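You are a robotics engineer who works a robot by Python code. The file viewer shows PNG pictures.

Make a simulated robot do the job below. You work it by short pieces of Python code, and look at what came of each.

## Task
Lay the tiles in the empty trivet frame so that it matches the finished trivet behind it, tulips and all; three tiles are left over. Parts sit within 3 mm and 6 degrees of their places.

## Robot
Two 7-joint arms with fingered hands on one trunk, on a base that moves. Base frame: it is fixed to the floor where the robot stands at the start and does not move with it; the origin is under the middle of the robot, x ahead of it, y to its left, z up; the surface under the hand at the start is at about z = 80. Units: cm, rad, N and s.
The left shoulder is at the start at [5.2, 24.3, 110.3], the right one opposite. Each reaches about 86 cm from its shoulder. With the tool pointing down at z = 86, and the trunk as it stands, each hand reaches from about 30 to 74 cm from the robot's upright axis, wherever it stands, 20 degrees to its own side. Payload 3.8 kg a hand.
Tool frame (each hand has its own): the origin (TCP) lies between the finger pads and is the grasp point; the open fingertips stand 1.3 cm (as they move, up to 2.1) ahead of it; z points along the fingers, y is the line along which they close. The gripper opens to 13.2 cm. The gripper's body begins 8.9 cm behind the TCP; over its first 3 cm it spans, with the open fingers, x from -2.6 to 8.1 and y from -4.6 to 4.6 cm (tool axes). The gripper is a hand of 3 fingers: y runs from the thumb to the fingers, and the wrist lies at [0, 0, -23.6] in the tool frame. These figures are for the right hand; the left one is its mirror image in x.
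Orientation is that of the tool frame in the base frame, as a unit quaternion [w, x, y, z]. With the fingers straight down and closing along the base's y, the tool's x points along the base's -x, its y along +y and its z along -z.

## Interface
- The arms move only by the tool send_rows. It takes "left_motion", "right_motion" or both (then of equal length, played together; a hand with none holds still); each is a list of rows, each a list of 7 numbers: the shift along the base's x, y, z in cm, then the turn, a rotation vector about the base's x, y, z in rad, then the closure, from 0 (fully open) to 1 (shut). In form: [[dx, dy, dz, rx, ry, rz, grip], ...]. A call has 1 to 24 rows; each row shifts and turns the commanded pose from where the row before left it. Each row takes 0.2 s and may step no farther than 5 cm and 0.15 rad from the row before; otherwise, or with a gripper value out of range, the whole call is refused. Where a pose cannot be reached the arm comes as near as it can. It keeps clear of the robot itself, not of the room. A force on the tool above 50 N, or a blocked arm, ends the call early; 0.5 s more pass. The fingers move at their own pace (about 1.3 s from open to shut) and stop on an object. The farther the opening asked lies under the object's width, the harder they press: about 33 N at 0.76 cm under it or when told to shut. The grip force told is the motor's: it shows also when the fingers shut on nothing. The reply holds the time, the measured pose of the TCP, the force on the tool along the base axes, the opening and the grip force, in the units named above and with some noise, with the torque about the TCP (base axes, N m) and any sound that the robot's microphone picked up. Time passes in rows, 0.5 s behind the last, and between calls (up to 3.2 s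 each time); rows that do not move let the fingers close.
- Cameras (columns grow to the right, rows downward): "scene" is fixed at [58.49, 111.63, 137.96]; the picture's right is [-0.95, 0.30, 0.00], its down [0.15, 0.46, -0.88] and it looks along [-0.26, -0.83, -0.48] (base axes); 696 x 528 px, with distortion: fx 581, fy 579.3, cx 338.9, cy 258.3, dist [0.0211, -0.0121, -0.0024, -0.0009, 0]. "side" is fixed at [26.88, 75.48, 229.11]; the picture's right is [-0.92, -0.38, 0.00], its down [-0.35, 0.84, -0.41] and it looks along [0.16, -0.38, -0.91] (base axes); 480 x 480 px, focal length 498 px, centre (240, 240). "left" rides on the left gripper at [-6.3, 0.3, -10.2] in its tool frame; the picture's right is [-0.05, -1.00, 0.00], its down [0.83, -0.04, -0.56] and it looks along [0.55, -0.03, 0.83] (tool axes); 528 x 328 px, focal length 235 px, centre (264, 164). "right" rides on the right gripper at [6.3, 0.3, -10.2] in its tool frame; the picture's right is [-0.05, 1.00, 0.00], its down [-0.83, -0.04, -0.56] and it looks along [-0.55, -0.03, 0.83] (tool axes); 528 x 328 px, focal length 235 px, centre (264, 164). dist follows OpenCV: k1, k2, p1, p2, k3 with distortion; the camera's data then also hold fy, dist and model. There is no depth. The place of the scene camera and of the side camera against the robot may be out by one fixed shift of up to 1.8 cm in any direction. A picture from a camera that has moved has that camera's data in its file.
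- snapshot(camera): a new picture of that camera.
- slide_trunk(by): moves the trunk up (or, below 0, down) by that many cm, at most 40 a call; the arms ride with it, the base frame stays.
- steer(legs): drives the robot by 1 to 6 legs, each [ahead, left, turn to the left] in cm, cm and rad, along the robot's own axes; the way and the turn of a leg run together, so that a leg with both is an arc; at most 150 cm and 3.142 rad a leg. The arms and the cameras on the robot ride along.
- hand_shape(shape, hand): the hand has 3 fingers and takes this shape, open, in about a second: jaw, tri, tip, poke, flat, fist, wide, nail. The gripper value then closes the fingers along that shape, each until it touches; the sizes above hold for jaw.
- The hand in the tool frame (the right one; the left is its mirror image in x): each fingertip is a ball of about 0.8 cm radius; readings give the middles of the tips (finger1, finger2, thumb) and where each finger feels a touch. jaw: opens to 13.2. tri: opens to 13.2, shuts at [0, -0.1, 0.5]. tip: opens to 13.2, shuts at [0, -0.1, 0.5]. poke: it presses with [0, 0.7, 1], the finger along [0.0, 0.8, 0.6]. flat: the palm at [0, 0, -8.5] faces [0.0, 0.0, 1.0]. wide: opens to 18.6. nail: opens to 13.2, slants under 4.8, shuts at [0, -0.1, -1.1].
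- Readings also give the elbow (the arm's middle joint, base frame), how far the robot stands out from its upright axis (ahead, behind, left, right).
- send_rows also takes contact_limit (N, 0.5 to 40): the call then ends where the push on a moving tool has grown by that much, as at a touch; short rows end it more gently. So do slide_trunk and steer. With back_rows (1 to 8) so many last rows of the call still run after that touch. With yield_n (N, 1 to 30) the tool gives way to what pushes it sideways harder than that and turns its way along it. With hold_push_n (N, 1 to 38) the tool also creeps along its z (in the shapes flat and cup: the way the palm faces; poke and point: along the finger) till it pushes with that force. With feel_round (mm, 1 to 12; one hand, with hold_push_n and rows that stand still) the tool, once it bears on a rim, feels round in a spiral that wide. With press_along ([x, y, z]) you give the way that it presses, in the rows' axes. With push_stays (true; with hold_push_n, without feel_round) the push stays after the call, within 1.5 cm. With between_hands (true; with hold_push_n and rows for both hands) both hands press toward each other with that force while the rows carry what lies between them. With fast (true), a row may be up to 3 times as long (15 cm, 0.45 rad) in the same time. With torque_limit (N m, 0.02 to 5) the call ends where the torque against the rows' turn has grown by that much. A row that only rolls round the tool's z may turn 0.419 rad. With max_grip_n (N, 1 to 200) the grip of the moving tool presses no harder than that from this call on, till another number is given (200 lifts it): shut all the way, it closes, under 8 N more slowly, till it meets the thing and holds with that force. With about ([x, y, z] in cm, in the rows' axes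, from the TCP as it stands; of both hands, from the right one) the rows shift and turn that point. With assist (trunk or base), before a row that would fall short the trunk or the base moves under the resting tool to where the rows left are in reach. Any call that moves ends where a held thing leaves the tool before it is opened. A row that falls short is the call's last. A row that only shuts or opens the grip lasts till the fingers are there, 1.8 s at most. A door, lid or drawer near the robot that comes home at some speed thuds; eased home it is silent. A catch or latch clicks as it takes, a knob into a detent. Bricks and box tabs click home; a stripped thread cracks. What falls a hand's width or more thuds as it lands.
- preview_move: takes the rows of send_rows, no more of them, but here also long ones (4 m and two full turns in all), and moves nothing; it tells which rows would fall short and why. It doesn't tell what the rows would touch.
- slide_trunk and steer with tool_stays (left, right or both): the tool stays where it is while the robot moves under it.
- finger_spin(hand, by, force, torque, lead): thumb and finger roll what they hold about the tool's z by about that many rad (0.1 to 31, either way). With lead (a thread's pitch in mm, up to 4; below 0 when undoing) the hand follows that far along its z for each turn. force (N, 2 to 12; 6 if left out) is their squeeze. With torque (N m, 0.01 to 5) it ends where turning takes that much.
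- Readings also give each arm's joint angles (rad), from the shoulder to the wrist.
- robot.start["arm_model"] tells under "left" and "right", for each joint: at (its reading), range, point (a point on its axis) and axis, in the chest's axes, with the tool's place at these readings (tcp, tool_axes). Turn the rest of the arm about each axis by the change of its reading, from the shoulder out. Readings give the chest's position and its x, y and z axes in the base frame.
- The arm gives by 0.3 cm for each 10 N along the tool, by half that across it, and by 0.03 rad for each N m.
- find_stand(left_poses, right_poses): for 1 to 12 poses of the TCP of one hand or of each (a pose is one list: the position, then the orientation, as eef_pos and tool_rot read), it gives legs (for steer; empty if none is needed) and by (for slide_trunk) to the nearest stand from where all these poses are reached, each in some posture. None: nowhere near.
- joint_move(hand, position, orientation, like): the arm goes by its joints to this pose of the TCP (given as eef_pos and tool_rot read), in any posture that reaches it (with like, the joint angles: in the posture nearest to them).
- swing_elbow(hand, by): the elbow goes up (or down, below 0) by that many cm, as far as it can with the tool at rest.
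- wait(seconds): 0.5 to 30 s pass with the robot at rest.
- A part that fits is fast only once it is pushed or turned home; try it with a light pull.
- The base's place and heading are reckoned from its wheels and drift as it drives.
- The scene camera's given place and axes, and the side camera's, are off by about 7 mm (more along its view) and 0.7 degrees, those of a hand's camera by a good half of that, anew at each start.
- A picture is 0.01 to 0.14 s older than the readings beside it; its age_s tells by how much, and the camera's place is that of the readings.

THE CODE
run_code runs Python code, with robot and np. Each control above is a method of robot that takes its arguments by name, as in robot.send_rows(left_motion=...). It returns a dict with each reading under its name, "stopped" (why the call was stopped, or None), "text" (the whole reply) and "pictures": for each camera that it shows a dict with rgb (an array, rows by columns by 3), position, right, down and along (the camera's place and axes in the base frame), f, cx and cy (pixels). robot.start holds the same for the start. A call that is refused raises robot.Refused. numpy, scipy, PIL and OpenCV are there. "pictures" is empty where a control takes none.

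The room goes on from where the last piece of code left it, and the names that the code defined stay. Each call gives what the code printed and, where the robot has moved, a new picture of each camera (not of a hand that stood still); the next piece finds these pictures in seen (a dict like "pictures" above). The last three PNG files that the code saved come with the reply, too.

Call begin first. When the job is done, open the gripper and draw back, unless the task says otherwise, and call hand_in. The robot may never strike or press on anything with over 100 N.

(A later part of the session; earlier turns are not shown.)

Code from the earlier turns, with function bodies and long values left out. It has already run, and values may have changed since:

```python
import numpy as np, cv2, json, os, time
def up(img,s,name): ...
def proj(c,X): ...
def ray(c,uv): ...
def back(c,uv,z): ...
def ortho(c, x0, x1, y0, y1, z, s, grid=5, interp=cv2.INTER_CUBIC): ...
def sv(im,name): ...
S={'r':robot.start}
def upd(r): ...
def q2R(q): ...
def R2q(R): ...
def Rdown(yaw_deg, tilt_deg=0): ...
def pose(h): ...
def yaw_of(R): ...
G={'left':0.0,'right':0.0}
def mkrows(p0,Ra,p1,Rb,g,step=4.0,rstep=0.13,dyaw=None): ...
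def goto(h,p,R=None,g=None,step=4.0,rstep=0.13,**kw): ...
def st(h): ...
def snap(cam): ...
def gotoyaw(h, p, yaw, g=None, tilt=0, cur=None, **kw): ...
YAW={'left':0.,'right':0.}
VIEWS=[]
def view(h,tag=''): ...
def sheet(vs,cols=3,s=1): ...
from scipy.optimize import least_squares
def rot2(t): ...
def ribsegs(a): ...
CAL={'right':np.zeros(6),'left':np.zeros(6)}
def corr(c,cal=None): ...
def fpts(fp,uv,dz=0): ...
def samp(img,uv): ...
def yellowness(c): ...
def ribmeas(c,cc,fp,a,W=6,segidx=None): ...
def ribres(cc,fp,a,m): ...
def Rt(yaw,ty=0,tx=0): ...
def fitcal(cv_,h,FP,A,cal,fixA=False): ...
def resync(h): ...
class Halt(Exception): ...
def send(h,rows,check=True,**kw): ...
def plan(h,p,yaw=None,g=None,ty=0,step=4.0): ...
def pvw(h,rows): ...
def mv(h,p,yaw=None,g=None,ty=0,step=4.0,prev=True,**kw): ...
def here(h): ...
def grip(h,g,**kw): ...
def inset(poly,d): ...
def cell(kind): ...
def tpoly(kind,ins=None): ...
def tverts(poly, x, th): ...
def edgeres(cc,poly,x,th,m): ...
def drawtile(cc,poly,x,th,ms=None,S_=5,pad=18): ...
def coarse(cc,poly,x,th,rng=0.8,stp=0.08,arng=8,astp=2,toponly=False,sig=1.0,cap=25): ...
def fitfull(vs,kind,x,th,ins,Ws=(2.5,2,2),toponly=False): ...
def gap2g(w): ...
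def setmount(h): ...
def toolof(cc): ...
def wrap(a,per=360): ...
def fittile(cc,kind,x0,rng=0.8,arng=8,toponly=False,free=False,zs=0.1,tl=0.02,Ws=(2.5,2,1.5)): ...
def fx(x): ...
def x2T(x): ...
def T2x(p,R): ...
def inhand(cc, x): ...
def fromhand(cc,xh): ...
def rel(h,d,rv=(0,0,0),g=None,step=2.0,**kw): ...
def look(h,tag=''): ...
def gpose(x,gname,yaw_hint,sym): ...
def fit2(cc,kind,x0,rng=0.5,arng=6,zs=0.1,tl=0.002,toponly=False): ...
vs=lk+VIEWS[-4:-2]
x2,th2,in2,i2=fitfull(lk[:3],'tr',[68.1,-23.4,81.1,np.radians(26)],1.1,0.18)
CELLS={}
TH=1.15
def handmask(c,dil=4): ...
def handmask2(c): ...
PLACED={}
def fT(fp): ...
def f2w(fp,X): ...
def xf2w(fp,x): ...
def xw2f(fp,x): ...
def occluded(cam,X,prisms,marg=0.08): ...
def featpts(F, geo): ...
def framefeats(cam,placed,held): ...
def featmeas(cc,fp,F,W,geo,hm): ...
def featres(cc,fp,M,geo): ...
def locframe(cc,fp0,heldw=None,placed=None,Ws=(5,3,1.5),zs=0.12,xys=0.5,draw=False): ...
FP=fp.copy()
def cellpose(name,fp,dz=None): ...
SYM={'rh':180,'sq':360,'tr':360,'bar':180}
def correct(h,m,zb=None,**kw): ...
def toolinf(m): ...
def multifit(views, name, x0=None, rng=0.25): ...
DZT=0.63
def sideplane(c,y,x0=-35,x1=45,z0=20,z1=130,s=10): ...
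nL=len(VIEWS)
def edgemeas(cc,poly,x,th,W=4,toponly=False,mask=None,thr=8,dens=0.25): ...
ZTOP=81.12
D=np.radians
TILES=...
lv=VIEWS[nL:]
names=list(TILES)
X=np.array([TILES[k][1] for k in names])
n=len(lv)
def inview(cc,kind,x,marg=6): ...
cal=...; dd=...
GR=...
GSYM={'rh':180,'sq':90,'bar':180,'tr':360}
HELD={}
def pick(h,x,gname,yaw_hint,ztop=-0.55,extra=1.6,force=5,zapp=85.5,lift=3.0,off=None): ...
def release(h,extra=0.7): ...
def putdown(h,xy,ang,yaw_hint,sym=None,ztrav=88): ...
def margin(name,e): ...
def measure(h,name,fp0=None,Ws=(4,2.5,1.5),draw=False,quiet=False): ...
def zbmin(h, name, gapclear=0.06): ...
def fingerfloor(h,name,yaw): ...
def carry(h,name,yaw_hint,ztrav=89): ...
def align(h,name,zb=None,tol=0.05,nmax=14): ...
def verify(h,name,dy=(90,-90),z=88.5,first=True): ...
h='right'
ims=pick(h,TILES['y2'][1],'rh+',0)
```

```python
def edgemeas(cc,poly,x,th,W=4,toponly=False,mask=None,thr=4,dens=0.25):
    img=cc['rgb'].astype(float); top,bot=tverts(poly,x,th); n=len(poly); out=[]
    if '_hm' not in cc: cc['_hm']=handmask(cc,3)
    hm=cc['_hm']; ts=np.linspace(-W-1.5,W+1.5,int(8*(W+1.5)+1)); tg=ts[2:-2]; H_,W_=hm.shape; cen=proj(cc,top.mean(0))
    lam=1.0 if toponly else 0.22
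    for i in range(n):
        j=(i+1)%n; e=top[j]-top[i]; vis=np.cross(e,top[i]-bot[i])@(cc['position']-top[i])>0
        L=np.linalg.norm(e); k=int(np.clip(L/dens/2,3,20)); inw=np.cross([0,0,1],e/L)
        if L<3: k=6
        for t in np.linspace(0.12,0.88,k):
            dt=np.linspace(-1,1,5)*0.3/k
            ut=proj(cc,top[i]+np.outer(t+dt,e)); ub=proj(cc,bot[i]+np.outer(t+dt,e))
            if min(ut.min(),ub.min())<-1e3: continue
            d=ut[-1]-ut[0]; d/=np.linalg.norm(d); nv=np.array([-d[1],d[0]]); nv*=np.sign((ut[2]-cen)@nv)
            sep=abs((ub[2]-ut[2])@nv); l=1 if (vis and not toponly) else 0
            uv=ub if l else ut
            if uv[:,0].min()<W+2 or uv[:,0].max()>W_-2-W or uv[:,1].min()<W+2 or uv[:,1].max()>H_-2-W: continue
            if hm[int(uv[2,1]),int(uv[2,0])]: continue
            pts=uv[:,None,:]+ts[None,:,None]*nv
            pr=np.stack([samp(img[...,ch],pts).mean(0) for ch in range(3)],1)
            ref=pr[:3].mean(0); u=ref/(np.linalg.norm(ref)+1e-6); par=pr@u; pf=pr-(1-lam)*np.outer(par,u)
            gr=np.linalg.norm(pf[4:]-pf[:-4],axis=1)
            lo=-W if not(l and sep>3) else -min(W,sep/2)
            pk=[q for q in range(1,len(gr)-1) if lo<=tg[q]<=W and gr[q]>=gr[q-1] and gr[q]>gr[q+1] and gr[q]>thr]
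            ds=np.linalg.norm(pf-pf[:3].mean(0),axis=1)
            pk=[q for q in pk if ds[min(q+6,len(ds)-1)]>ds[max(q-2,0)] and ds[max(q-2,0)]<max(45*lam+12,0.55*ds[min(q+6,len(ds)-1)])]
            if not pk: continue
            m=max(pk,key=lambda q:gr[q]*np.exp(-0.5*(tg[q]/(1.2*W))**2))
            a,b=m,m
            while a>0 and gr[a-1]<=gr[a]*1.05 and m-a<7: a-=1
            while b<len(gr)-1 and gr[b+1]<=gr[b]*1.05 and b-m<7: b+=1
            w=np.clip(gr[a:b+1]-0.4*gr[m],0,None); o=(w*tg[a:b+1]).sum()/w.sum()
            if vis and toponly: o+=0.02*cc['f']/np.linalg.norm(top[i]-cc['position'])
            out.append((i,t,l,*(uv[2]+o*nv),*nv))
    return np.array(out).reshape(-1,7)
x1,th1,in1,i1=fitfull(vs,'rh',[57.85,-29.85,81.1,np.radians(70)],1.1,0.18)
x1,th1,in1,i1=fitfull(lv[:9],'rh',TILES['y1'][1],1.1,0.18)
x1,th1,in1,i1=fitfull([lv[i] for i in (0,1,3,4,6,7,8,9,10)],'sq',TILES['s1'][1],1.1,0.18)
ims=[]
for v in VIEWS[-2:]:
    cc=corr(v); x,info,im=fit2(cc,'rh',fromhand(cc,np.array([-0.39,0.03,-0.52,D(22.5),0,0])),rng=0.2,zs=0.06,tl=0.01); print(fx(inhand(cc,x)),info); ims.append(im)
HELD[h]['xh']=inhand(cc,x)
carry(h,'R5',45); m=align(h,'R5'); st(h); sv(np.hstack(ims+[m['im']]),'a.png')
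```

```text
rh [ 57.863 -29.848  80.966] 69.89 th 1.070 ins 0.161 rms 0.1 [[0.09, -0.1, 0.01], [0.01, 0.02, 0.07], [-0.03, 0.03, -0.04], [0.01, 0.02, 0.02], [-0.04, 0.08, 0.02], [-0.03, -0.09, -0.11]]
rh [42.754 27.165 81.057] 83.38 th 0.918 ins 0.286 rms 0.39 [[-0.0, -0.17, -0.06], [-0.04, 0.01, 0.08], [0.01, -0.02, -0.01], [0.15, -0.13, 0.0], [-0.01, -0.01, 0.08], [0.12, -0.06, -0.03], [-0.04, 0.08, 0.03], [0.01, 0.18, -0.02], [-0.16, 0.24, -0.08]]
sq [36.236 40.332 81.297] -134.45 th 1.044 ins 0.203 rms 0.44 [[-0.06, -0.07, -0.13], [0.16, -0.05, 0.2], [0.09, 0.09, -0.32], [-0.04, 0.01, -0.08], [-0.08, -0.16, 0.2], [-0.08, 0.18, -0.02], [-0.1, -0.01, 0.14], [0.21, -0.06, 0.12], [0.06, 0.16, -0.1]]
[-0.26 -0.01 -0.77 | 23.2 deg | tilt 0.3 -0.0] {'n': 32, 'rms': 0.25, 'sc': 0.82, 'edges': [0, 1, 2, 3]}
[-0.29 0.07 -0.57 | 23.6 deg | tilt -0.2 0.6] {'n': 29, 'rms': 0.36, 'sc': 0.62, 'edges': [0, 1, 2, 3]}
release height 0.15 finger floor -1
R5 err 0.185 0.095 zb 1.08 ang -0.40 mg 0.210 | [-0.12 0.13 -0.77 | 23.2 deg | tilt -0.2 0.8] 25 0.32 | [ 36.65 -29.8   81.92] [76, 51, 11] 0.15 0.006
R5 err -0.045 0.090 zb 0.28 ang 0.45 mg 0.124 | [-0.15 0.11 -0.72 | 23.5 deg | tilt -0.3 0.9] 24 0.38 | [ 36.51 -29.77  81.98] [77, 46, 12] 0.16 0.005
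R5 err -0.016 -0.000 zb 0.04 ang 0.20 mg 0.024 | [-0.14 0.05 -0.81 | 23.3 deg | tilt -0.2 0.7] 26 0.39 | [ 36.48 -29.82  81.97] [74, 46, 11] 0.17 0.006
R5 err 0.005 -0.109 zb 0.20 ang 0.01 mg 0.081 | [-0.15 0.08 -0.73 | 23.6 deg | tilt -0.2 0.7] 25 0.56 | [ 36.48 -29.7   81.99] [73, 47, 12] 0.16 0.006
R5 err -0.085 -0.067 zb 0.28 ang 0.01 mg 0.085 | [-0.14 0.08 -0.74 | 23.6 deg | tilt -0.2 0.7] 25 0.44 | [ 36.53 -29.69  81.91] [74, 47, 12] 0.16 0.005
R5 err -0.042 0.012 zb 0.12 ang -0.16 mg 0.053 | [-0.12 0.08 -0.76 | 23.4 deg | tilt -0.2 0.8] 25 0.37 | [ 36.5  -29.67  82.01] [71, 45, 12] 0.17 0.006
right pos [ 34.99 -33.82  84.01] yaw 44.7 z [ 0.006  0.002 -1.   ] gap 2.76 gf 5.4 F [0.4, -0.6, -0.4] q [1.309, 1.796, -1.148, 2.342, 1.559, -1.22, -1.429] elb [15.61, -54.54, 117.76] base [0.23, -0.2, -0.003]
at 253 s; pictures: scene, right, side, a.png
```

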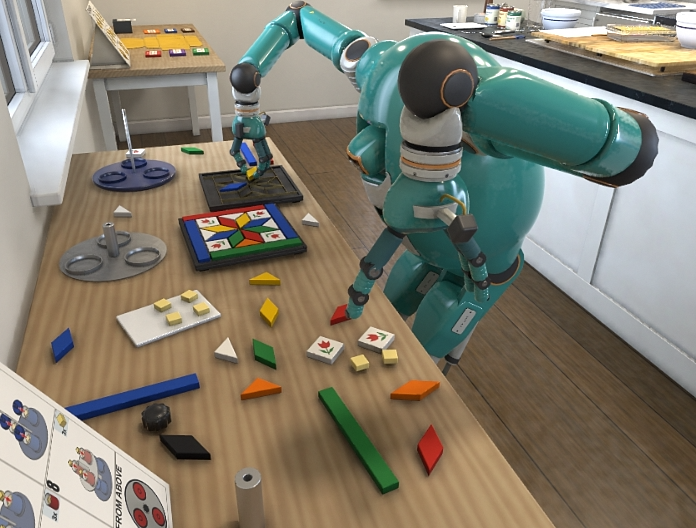

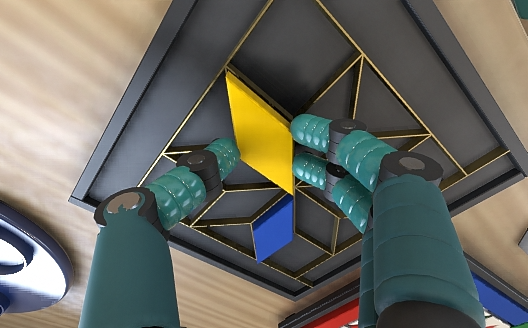

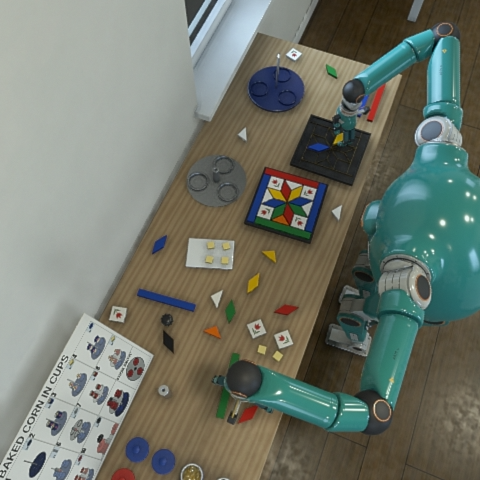

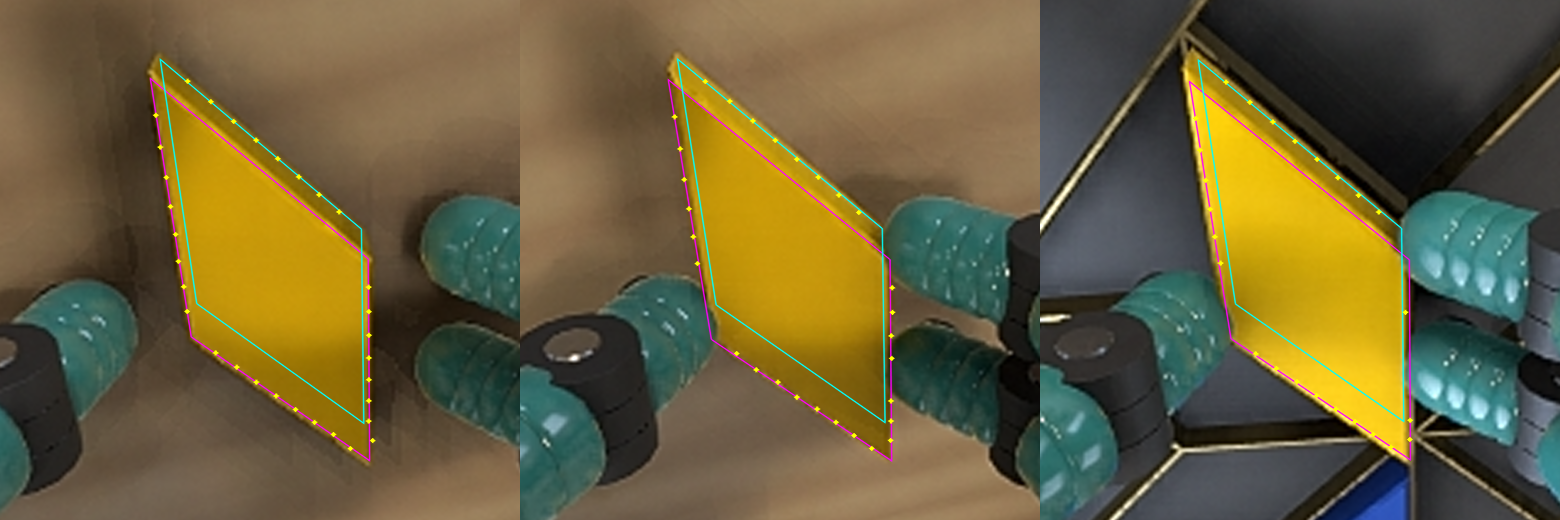

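```python
EP=dict(gam=2.2,lam=0.3)
def edgemeas(cc,poly,x,th,W=4,toponly=False,mask=None,thr=4,dens=0.25):
    img=cc['rgb'].astype(float); top,bot=tverts(poly,x,th); n=len(poly); out=[]
    if '_hm' not in cc: cc['_hm']=handmask(cc,3)
    lin=(img/255)**EP['gam']
    hm=cc['_hm']; ts=np.linspace(-W-2,W+2,int(8*(W+2)+1)); tg=ts[2:-2]; H_,W_=hm.shape; cen=proj(cc,top.mean(0))
    lam=1.0 if toponly else EP['lam']
    for i in range(n):
        j=(i+1)%n; e=top[j]-top[i]; vis=np.cross(e,top[i]-bot[i])@(cc['position']-top[i])>0
        L=np.linalg.norm(e); k=int(np.clip(L/dens/2,3,20))
        if L<3: k=6
        for t in np.linspace(0.12,0.88,k):
            dt=np.linspace(-1,1,5)*0.3/k
            ut=proj(cc,top[i]+np.outer(t+dt,e)); ub=proj(cc,bot[i]+np.outer(t+dt,e))
            if min(ut.min(),ub.min())<-1e3: continue
            d=ut[-1]-ut[0]; d/=np.linalg.norm(d); nv=np.array([-d[1],d[0]]); nv*=np.sign((ut[2]-cen)@nv)
            sep=abs((ub[2]-ut[2])@nv); l=1 if (vis and not toponly) else 0
            uv=ub if l else ut
            if uv[:,0].min()<W+2 or uv[:,0].max()>W_-2-W or uv[:,1].min()<W+2 or uv[:,1].max()>H_-2-W: continue
            if hm[int(uv[2,1]),int(uv[2,0])]: continue
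            pts=uv[:,None,:]+ts[None,:,None]*nv
            pl=np.stack([samp(lin[...,ch],pts).mean(0) for ch in range(3)],1); pr=255*pl**(1/EP['gam'])
            def feat(p):
                ref=p[:3].mean(0); u=ref/(np.linalg.norm(ref)+1e-9); return p-(1-lam)*np.outer(p@u,u)
            pf=feat(pr); gr=np.linalg.norm(pf[4:]-pf[:-4],axis=1)
            lo=-W if not(l and sep>3) else -min(W,sep/2)
            pk=[q for q in range(1,len(gr)-1) if lo<=tg[q]<=W and gr[q]>=gr[q-1] and gr[q]>gr[q+1] and gr[q]>thr]
            ds=np.linalg.norm(pf-pf[:3].mean(0),axis=1)
            pk=[q for q in pk if ds[min(q+6,len(ds)-1)]>ds[max(q-2,0)] and ds[max(q-2,0)]<max(45*lam+12,0.55*ds[min(q+6,len(ds)-1)])]
            if not pk: continue
            m=max(pk,key=lambda q:gr[q]*np.exp(-0.5*(tg[q]/(1.2*W))**2))
            pf=feat(pl); gl=np.linalg.norm(pf[4:]-pf[:-4],axis=1); a=max(m-3,0); m=a+gl[a:m+4].argmax(); gr=gl
            a,b=m,m
            while a>0 and gr[a-1]<=gr[a]*1.05 and m-a<7: a-=1
            while b<len(gr)-1 and gr[b+1]<=gr[b]*1.05 and b-m<7: b+=1
            w=np.clip(gr[a:b+1]-0.4*gr[m],0,None); o=(w*tg[a:b+1]).sum()/w.sum()
            if vis and toponly: o+=0.02*cc['f']/np.linalg.norm(top[i]-cc['position'])
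            out.append((i,t,l,*(uv[2]+o*nv),*nv))
    return np.array(out).reshape(-1,7)
def rob(r): return np.sign(r)*np.sqrt(2*(np.sqrt(1+r*r)-1)+1e-12)
def fittile(cc,kind,x0,rng=0.8,arng=8,toponly=False,free=False,zs=0.1,tl=0.02,Ws=(2.5,2,1.5),bs=0.4):
    poly=tpoly(kind); x0=np.r_[np.array(x0,float),0,0][:6]
    x,sc=coarse(cc,poly,x0,TH,rng=rng,stp=max(0.05,rng/12),arng=arng,astp=0.5 if kind=='bar' else 2,toponly=toponly) if rng>0 else (x0.copy(),0)
    b=0
    for W in Ws:
        m=edgemeas(cc,poly,x,TH,W,toponly)
        s=least_squares(lambda p:np.r_[rob((edgeres(cc,poly,p[:6],TH,m)+p[6])/0.3)*0.6,(p[2]-x0[2])/zs,(p[4:6]-x0[4:6])/tl,(p[:2]-x[:2])/1.0,(p[3]-x[3])/0.3,p[6]/bs],np.r_[x,b]); x=s.x[:6]; b=s.x[6]
    e=edgeres(cc,poly,x,TH,m)+b
    info=dict(n=len(m),rms=round(float(np.sqrt(np.mean(e**2))),2) if len(e) else 9,b=round(float(b),2),sc=round(float(sc),2),edges=sorted(set(m[:,0].astype(int).tolist())))
    return x,info,drawtile(cc,poly,x,TH,m)
yv=[v for v in VIEWS if v['hand']=='right'][-10:]
for gam,lam in [(2.2,0.3),(2.2,1.0),(1.0,1.0)]:
    EP.update(gam=gam,lam=lam); print(EP)
    fitfull(vs,'rh',[57.85,-29.85,81.1,np.radians(70)],1.1,0.18)
    fitfull(lv[:3]+lv[5:8],'rh',TILES['y1'][1],1.1,0.18)
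    fitfull([lv[i] for i in (0,1,3,4,6,7,8,9,10)],'sq',TILES['s1'][1],1.1,0.18)
    for v in yv[2:]:
        cc=corr(v); x,info,im=fittile(cc,'rh',fromhand(cc,np.array([-0.36,0.05,-0.55,D(23),0,0])),0,0,False,True,0.02,0.005); print('   ',fx(inhand(cc,x)),info)
```

```text
{'gam': 2.2, 'lam': 0.3}
rh [ 57.869 -29.845  80.975] 69.91 th 1.116 ins 0.160 rms 0.12 [[0.08, -0.09, 0.02], [0.02, 0.02, 0.06], [-0.03, 0.02, -0.04], [0.01, 0.01, 0.03], [-0.04, 0.08, 0.02], [-0.02, -0.08, -0.14]]
rh [42.725 27.199 81.188] 83.68 th 1.033 ins 0.251 rms 0.47 [[0.02, -0.25, -0.05], [-0.04, -0.06, -0.04], [0.03, 0.04, 0.05], [0.15, 0.06, -0.04], [-0.04, -0.01, 0.04], [-0.06, 0.08, 0.04]]
sq [36.292 40.31  81.193] -134.35 th 0.001 ins 0.180 rms 0.17 [[-0.0, -0.12, -0.01], [-0.02, 0.06, 0.04], [0.04, -0.1, -0.01], [-0.0, 0.01, -0.03], [-0.01, -0.01, -0.04], [-0.06, 0.2, 0.04], [-0.12, 0.0, 0.02], [0.1, -0.09, 0.01], [0.07, 0.11, -0.01]]
    [-0.38 0.00 -0.55 | 22.5 deg | tilt 0.0 -0.0] {'n': 32, 'rms': 0.35, 'b': -0.25, 'sc': 0.0, 'edges': [0, 1, 2, 3]}
    [-0.33 0.06 -0.55 | 23.3 deg | tilt 0.0 -0.0] {'n': 30, 'rms': 0.38, 'b': -0.18, 'sc': 0.0, 'edges': [0, 1, 2, 3]}
    [-0.28 0.09 -0.55 | 23.0 deg | tilt -0.0 0.0] {'n': 26, 'rms': 0.28, 'b': -0.34, 'sc': 0.0, 'edges': [0, 1, 2, 3]}
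    [-0.30 0.05 -0.55 | 23.0 deg | tilt -0.0 -0.0] {'n': 25, 'rms': 0.27, 'b': -0.32, 'sc': 0.0, 'edges': [0, 1, 2, 3]}
    [-0.33 0.01 -0.55 | 23.0 deg | tilt 0.0 -0.0] {'n': 26, 'rms': 0.27, 'b': -0.36, 'sc': 0.0, 'edges': [0, 1, 2, 3]}
    [-0.33 0.01 -0.55 | 22.8 deg | tilt -0.0 -0.0] {'n': 26, 'rms': 0.23, 'b': -0.39, 'sc': 0.0, 'edges': [0, 1, 2, 3]}
    [-0.30 0.04 -0.55 | 23.2 deg | tilt 0.0 -0.0] {'n': 24, 'rms': 0.34, 'b': -0.2, 'sc': 0.0, 'edges': [0, 1, 2, 3]}
    [-0.29 0.04 -0.55 | 23.1 deg | tilt 0.0 -0.0] {'n': 24, 'rms': 0.28, 'b': -0.26, 'sc': 0.0, 'edges': [0, 1, 2, 3]}
{'gam': 2.2, 'lam': 1.0}
rh [ 57.818 -29.856  81.215] 70.2 th 1.379 ins 0.236 rms 0.3 [[0.06, -0.11, 0.03], [-0.01, 0.03, 0.07], [-0.0, 0.1, -0.05], [0.13, 0.14, -0.13], [-0.09, -0.02, 0.22], [-0.06, -0.16, -0.07]]
rh [42.693 27.22  81.321] 83.59 th 1.037 ins 0.202 rms 0.35 [[0.02, -0.24, -0.11], [-0.04, -0.07, -0.18], [0.04, 0.07, 0.07], [0.09, 0.05, 0.04], [-0.06, -0.04, 0.05], [-0.04, 0.12, 0.02]]
sq [36.292 40.31  81.194] -134.35 th 0.001 ins 0.180 rms 0.17 [[-0.0, -0.12, -0.01], [-0.02, 0.06, 0.04], [0.04, -0.1, -0.01], [-0.0, 0.01, -0.03], [-0.01, -0.01, -0.04], [-0.06, 0.2, 0.04], [-0.12, 0.0, 0.01], [0.1, -0.09, 0.01], [0.07, 0.11, -0.01]]
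    [-0.36 -0.00 -0.55 | 22.3 deg | tilt 0.0 -0.0] {'n': 32, 'rms': 0.31, 'b': -0.1, 'sc': 0.0, 'edges': [0, 1, 2, 3]}
    [-0.34 0.09 -0.55 | 22.8 deg | tilt -0.0 -0.0] {'n': 30, 'rms': 0.48, 'b': -0.25, 'sc': 0.0, 'edges': [0, 1, 2, 3]}
    [-0.31 0.06 -0.55 | 22.6 deg | tilt 0.0 -0.0] {'n': 26, 'rms': 0.29, 'b': 0.1, 'sc': 0.0, 'edges': [0, 1, 2, 3]}
    [-0.32 0.03 -0.55 | 22.8 deg | tilt 0.0 -0.0] {'n': 25, 'rms': 0.25, 'b': 0.13, 'sc': 0.0, 'edges': [0, 1, 2, 3]}
    [-0.33 0.00 -0.55 | 22.7 deg | tilt 0.0 -0.0] {'n': 26, 'rms': 0.24, 'b': 0.07, 'sc': 0.0, 'edges': [0, 1, 2, 3]}
    [-0.34 -0.01 -0.55 | 22.7 deg | tilt 0.0 -0.0] {'n': 26, 'rms': 0.22, 'b': 0.02, 'sc': 0.0, 'edges': [0, 1, 2, 3]}
    [-0.33 -0.00 -0.55 | 22.7 deg | tilt 0.0 -0.0] {'n': 26, 'rms': 0.22, 'b': 0.04, 'sc': 0.0, 'edges': [0, 1, 2, 3]}
    [-0.32 0.00 -0.55 | 22.6 deg | tilt 0.0 -0.0] {'n': 26, 'rms': 0.24, 'b': 0.03, 'sc': 0.0, 'edges': [0, 1, 2, 3]}
{'gam': 1.0, 'lam': 1.0}
rh [ 57.821 -29.85   81.159] 70.19 th 1.254 ins 0.215 rms 0.26 [[0.06, -0.1, 0.04], [-0.01, 0.02, 0.07], [-0.0, 0.09, -0.04], [0.12, 0.13, -0.15], [-0.08, -0.01, 0.17], [-0.06, -0.15, -0.06]]
rh [42.696 27.207 81.299] 83.57 th 1.042 ins 0.189 rms 0.35 [[0.02, -0.23, -0.1], [-0.05, -0.07, -0.2], [0.05, 0.07, 0.05], [0.1, 0.05, 0.04], [-0.05, -0.03, 0.05], [-0.05, 0.1, 0.03]]
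sq [36.293 40.308 81.192] -134.36 th 0.001 ins 0.167 rms 0.17 [[0.0, -0.12, -0.0], [-0.02, 0.06, 0.03], [0.04, -0.11, -0.0], [-0.0, 0.01, -0.04], [-0.01, -0.01, -0.04], [-0.06, 0.19, 0.05], [-0.12, 0.01, 0.01], [0.1, -0.09, 0.01], [0.07, 0.1, -0.01]]
    [-0.36 -0.00 -0.55 | 22.4 deg | tilt 0.0 -0.0] {'n': 32, 'rms': 0.25, 'b': 0.01, 'sc': 0.0, 'edges': [0, 1, 2, 3]}
    [-0.35 0.08 -0.55 | 22.9 deg | tilt -0.0 -0.0] {'n': 30, 'rms': 0.4, 'b': -0.24, 'sc': 0.0, 'edges': [0, 1, 2, 3]}
    [-0.31 0.06 -0.55 | 22.6 deg | tilt 0.0 -0.0] {'n': 26, 'rms': 0.3, 'b': 0.25, 'sc': 0.0, 'edges': [0, 1, 2, 3]}
    [-0.31 0.04 -0.55 | 23.0 deg | tilt 0.0 -0.0] {'n': 25, 'rms': 0.25, 'b': 0.34, 'sc': 0.0, 'edges': [0, 1, 2, 3]}
    [-0.34 -0.00 -0.55 | 22.7 deg | tilt 0.0 -0.0] {'n': 26, 'rms': 0.24, 'b': 0.17, 'sc': 0.0, 'edges': [0, 1, 2, 3]}
    [-0.34 -0.00 -0.55 | 22.7 deg | tilt 0.0 -0.0] {'n': 26, 'rms': 0.24, 'b': 0.18, 'sc': 0.0, 'edges': [0, 1, 2, 3]}
    [-0.34 -0.00 -0.55 | 22.7 deg | tilt 0.0 -0.0] {'n': 26, 'rms': 0.22, 'b': 0.17, 'sc': 0.0, 'edges': [0, 1, 2, 3]}
    [-0.32 0.00 -0.55 | 22.6 deg | tilt 0.0 -0.0] {'n': 26, 'rms': 0.18, 'b': 0.17, 'sc': 0.0, 'edges': [0, 1, 2, 3]}
at 253 s; pictures: none, as the robot has not moved
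```

```python
_ft=fittile
def tilecolor(cc,kind,x):
    top,_=tverts(tpoly(kind)*(0.75 if kind=='sq' else 0.5),x,TH); u=proj(cc,top).astype(int); u=u[(u[:,0]>0)&(u[:,0]<527)&(u[:,1]>0)&(u[:,1]<327)]
    return np.median(cc['rgb'][u[:,1],u[:,0]],0) if len(u) else np.zeros(3)
def fittile(cc,kind,x0,rng=0.8,arng=8,toponly=False,free=True,zs=0.1,tl=0.02,Ws=(2.5,2,1.5),bs=0.3):
    x0=np.r_[np.array(x0,float),0,0][:6]; col=tilecolor(cc,kind,x0)
    white=kind=='sq' or (kind=='tr' and col.min()>0.75*col.max())
    x=x0.copy()
    if rng>0:
        x,sc=coarse(cc,tpoly(kind),x0,TH,rng=rng,stp=max(0.05,rng/14),arng=arng,astp=0.5 if kind=='bar' else 2,toponly=white or toponly)
        col=tilecolor(cc,kind,x); white=kind=='sq' or (kind=='tr' and col.min()>0.75*col.max())
    res=[]
    for gam,lam in ([(1.5,1.0)] if (white or toponly) else [(2.2,0.3),(1.5,1.0)]):
        EP.update(gam=gam,lam=lam); res.append(_ft(cc,kind,x,0,0,white or toponly,True,zs,tl,Ws,bs))
    EP.update(gam=1.5,lam=1.0)
    return min(res,key=lambda r:r[1]['rms']*(1+3/(r[1]['n']+1)))
def fit2(cc,kind,x0,rng=0.5,arng=6,zs=0.05,tl=0.002,toponly=False): return fittile(cc,kind,x0,rng,arng,toponly,True,zs,tl)
HELD[h]['xh']=np.array([-0.33,0.02,-0.55,D(22.8),0,0])
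rel(h,[0,0,0.4])
m=align(h,'R5'); release(h); rel(h,[0,0,3],step=1)
x,ims=verify(h,'R5',(-100,-190)); sv(np.hstack(ims),'a.png')
```

```text
release height 0.15 finger floor -1
R5 err -0.110 -0.177 zb 0.70 ang -0.97 mg 0.172 | [-0.32 0.00 -0.55 | 22.6 deg | tilt 0.0 -0.0] 26 0.22 | [ 36.46 -29.71  82.  ] [72, 48, 12] 0.17 0.006
R5 err 0.148 -0.015 zb 0.09 ang 0.03 mg 0.149 | [-0.32 0.00 -0.55 | 22.6 deg | tilt 0.0 -0.0] 26 0.22 | [ 36.42 -29.77  81.94] [80, 45, 12] 0.17 0.006
R5 err 0.027 0.057 zb 0.11 ang 0.49 mg 0.053 | [-0.29 0.04 -0.55 | 23.1 deg | tilt 0.0 -0.0] 25 0.3 | [ 36.52 -29.83  82.04] [77, 45, 12] 0.2 0.006
R5 off 0.06 0.06 z 0.63 ang -0.4 tilt -1.0 -0.8 corners z [0.67 0.67 0.59 0.6 ] ins 0.18 mad 0.13 n [32, 32, 32]
at 267 s; pictures: scene, right, side, a.png
```

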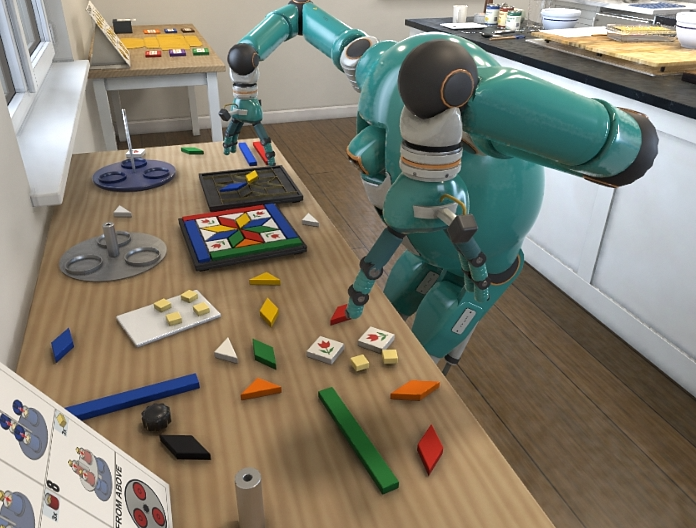

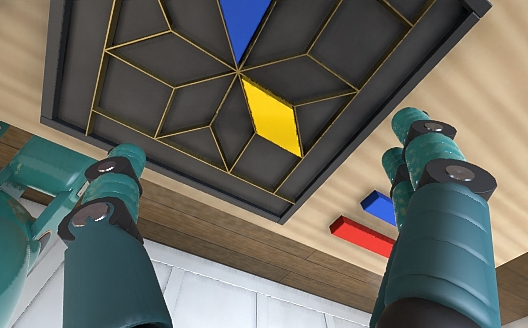

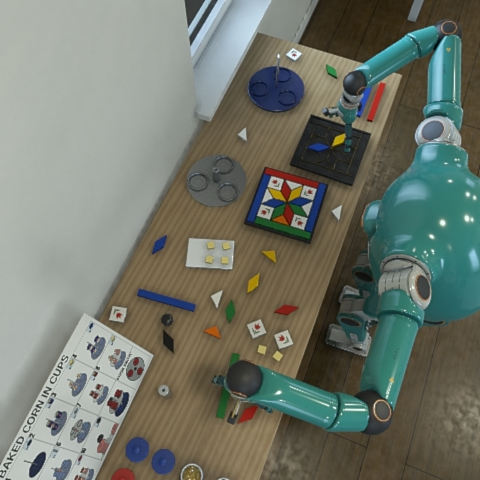

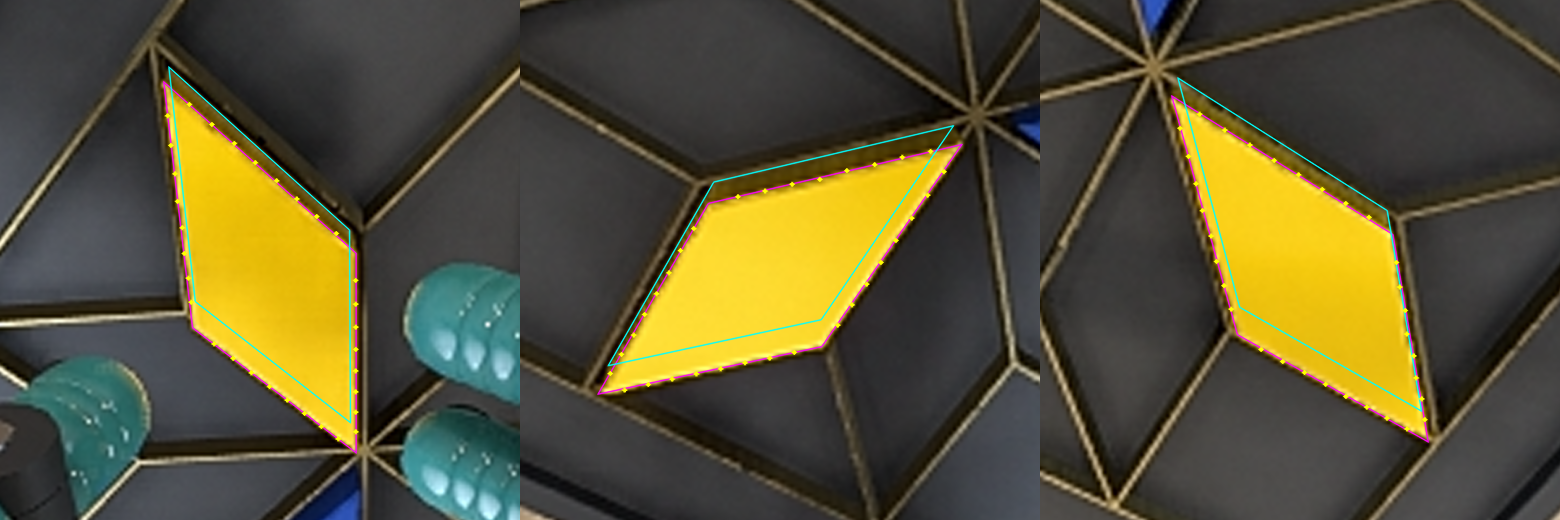

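```python
PLACED['R5']=x
def seated(x,name):
    top,_=tverts(tpoly(CELLS[name][0]),x,TH); return top[:,2].max()<0.85 and abs(x[2]-DZT)<0.13
def lay(h,name,yaw_hint,dy=None,tol=0.05):
    carry(h,name,yaw_hint); m=align(h,name,tol=tol); release(h); rel(h,[0,0,3],step=1); HELD.pop(h)
    y=YAW[h]
    if dy is None: dy=(-100,-190) if y>20 else ((100,190) if y<-80 else (90,-90))
    x,ims=verify(h,name,dy); ok=seated(x,name); print('SEATED' if ok else 'NOT SEATED')
    if ok: PLACED[name]=x
    return x,[m['im']]+ims
h='right'; mv(h,[38,-25,92],0); mv(h,[40,15,91],40)
i1=pick(h,TILES['y1'][1],'rh+',60)
mv(h,np.r_[here(h)[:2],89]); mv(h,[40,-5,90],0)
x,i2=lay(h,'R7',-45); sv(sheet(i1+i2,3),'a.png')
```

```text
NOTE ['right hand out of reach, approached as far as the arm can: row 1 (row 1: joint 2 at its end (1 is at the shoulder); short by 0.4 cm and 0.0 rad)']
Traceback (most recent call last):
  File "code35", line 13, in <module>
    i1=pick(h,TILES['y1'][1],'rh+',60)
  File "code30", line 20, in pick
    else: rel(h,d*(1 if it==1 else 0.7),(0,0,rv[2]),step=0.7)
          ~~~^^^^^^^^^^^^^^^^^^^^^^^^^^^^^^^^^^^^^^^^^^^^^^^^
  File "code17", line 37, in rel
    return send(h,[list(map(float,[*(np.array(d)/n),*(np.array(rv)/n),G[h] if g is None else g]))]*n,**kw)
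  File "code12", line 18, in send
    if check: raise Halt(str(r['stopped'])+str(bad))
              ^^^^^^^^^^^^^^^^^^^^^^^^^^^^^^^^^^^^^^
Halt: None['right hand out of reach, approached as far as the arm can: row 1 (row 1: joint 2 at its end (1 is at the shoulder); short by 0.4 cm and 0.0 rad)']
at 280 s; pictures: scene, right, side
```

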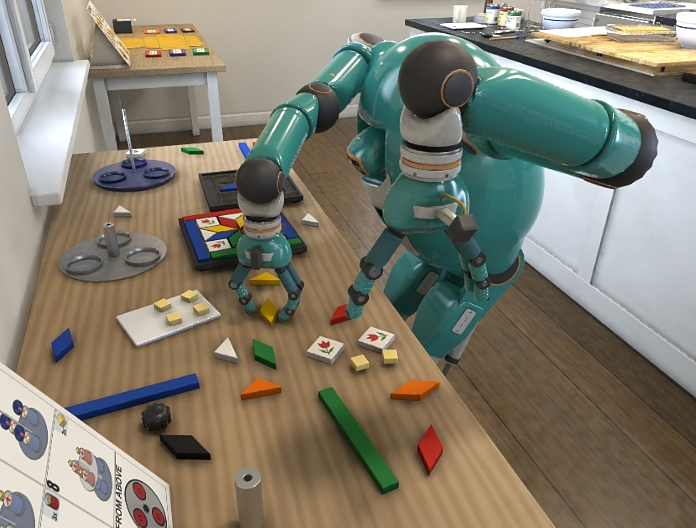

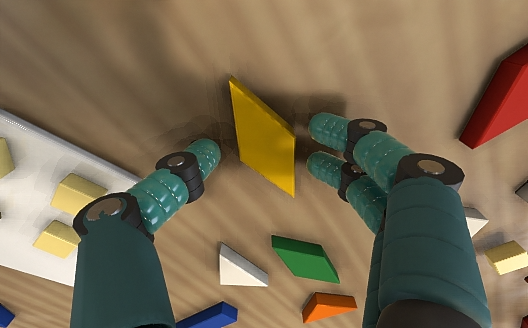

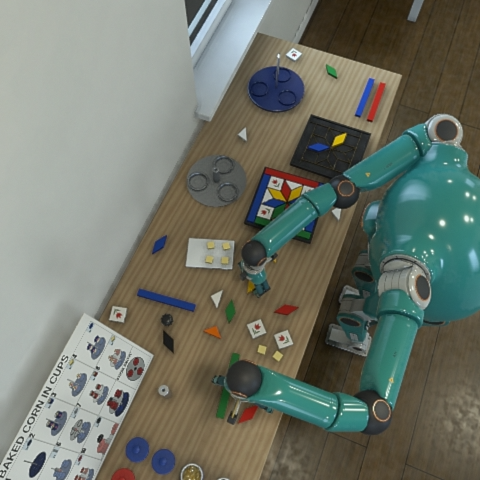

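```python
st(h); cc=look(h); x,info,im=fit2(cc,'rh',TILES['y1'][1]); print(fx(x),fx(inhand(cc,x)),info)
print(S['r']['chest position'],S['r']['trunk travel left (down, up)'])
print(pvw(h,plan(h,[42.9,27.4,81.68],60)[0]))
print(pvw(h,plan(h,[40,22,86],60)[0]))
```

```text
right pos [42.98 27.45 81.68] yaw 60.7 z [-0.     0.004 -1.   ] gap 4.71 gf 0.0 F [0.4, 0.1, -1.0] q [2.11, -0.412, -1.538, 0.269, 1.805, -1.419, -1.532] elb [26.98, 2.36, 108.96] base [0.23, -0.2, -0.003]
[42.84 27.37 81.11 | 83.1 deg | tilt 0.0 -0.0] [-0.12 0.12 -0.56 | 22.5 deg | tilt -0.2 0.2] {'n': 32, 'rms': 0.26, 'b': -0.05, 'sc': 0.0, 'edges': [0, 1, 2, 3]}
[2.99, 0.07, 111.08] [-41.0, 7.1]
every row is in reach
right fingertips at the last pose, as now bent (base frame): [[39.6, 27.9, 81.1], [40.8, 30.0, 81.1], [45.8, 25.7, 81.2]]
every row is in reach
right fingertips at the last pose, as now bent (base frame): [[36.7, 22.5, 85.4], [37.9, 24.6, 85.4], [42.9, 20.3, 85.5]]
at 281 s; pictures: scene, side
```

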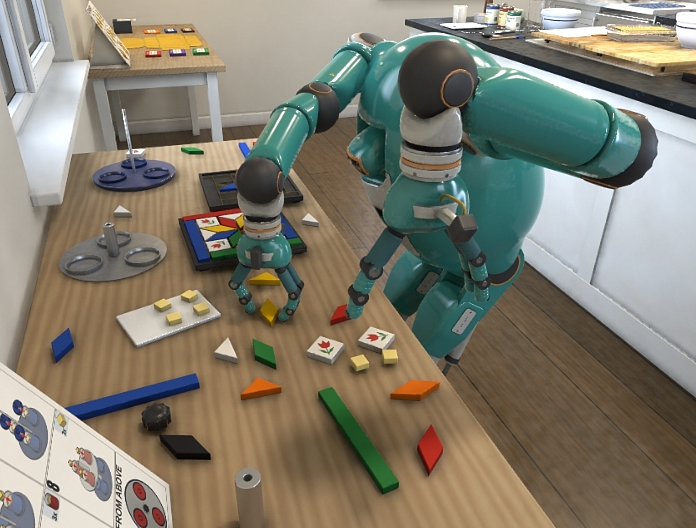

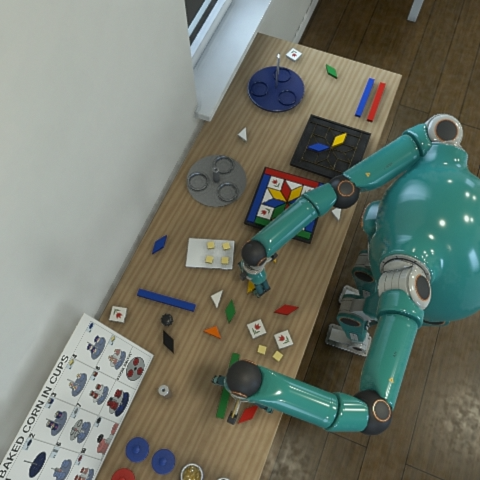

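```python
xh=inhand(cc,x)
grip(h,1.0,max_grip_n=5); r=send(h,[[0,0,0,0,0,0,1.0]]*3); print(r['right_finger_gap'],r['right_fingertips'],r.get('right_touch'))
rel(h,[-0.3,-0.6,2.4],step=0.8); rel(h,[-2,-4,2.5])
cc=look(h); x,info,im=fit2(cc,'rh',fromhand(cc,xh),rng=0.4,arng=6,zs=0.03,tl=0.015); xh=inhand(cc,x); print(fx(xh),info); st(h)
HELD[h]=dict(kind='rh',xh=xh,w=3.03); sv(im,'a.png')
```

```text
2.45 [[1.22, 2.03, 0.42], [-1.17, 2.07, 0.62], [-0.02, -2.23, 0.4]] [[0.67, 1.48, 0.46], [-1.08, 1.46, 0.53], [0.01, -1.52, 0.42]]
[0.08 0.10 -0.56 | 13.9 deg | tilt -0.4 0.6] {'n': 28, 'rms': 0.28, 'b': -0.09, 'sc': 0.0, 'edges': [0, 1, 2, 3]}
right pos [40.48 22.91 86.56] yaw 60.7 z [-0.001  0.006 -1.   ] gap 2.4 gf 4.8 F [0.3, -0.5, -0.7] q [2.192, -0.009, -1.545, 1.042, 1.827, -1.365, -1.157] elb [34.91, -6.13, 115.6] base [0.23, -0.2, -0.003]
at 285 s; pictures: scene, right, side, a.png
```

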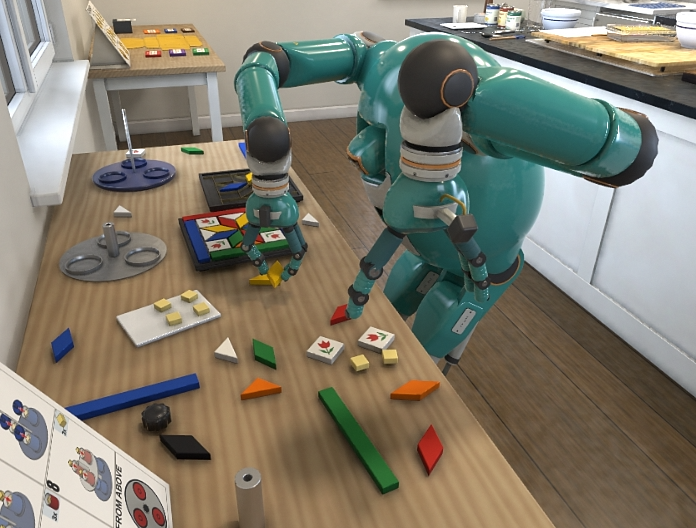

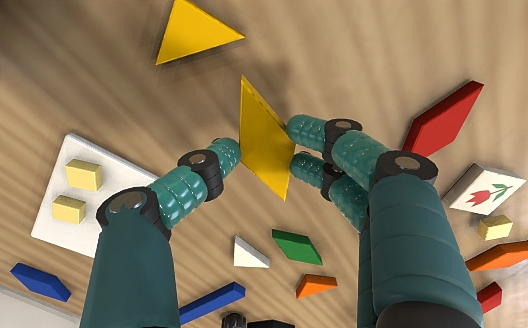

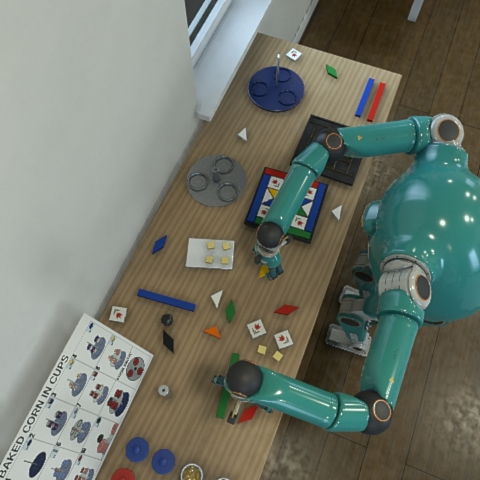

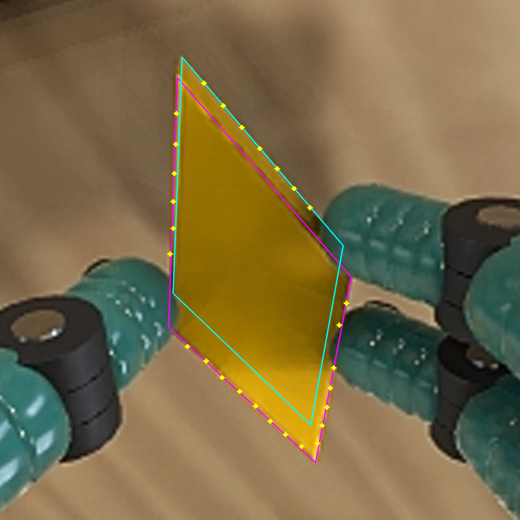

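```python
xs,im0=putdown(h,(31,17),45,30,ztrav=86.5)
i1=pick(h,xs,'rh+',20)
mv(h,np.r_[here(h)[:2],89]); mv(h,[38,-5,90],0)
x,i2=lay(h,'R7',-45); sv(sheet(i1+i2,3),'a.png')
```

```text
put [31.03 16.93 81.12 | 45.0 deg | tilt -0.0 0.0] {'n': 27, 'rms': 0.21, 'b': -0.04, 'sc': 0.0, 'edges': [0, 1, 2, 3]}
before [-0.39 -0.01 -0.50 | 22.2 deg | tilt -0.2 0.0] {'n': 32, 'rms': 0.28, 'b': -0.0, 'sc': 0.0, 'edges': [0, 1, 2, 3]} it 1
held [-0.37 0.10 -0.50 | 22.4 deg | tilt 0.1 -0.1] {'n': 29, 'rms': 0.3, 'b': -0.01, 'sc': 0.0, 'edges': [0, 1, 2, 3]} gap 2.65 5.5 [[1.2, 2.21, 0.55], [-1.2, 2.14, 0.48], [0.0, -2.16, 0.48]]
release height 0.38 finger floor 0.31
R7 err -0.070 0.085 zb 1.32 ang -0.73 mg 0.132 | [-0.36 -0.01 -0.50 | 21.8 deg | tilt 0.1 -0.1] 27 0.23 | [ 36.45 -29.75  81.93] [58, 26, 20] 0.21 0.007
R7 err 0.051 -0.127 zb 0.49 ang 0.31 mg 0.131 | [-0.34 0.04 -0.50 | 21.9 deg | tilt 0.1 -0.1] 28 0.31 | [ 36.54 -29.76  81.86] [52, 27, 20] 0.27 0.007
R7 err 0.062 -0.012 zb 0.48 ang 0.04 mg 0.039 | [-0.34 0.02 -0.50 | 21.6 deg | tilt 0.1 -0.1] 28 0.25 | [ 36.54 -29.73  81.98] [53, 26, 20] 0.28 0.007
R7 err 0.047 0.007 zb 0.46 ang -0.26 mg 0.041 | [-0.34 0.01 -0.50 | 21.7 deg | tilt 0.1 -0.1] 27 0.23 | [ 36.46 -29.74  81.94] [53, 27, 19] 0.29 0.007
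R7 off -0.02 0.01 z 0.62 ang -0.4 tilt -0.0 0.2 corners z [0.6  0.61 0.63 0.62] ins 0.18 mad 0.10 n [32, 32, 32]
SEATED
at 324 s; pictures: scene, right, side, a.png
```

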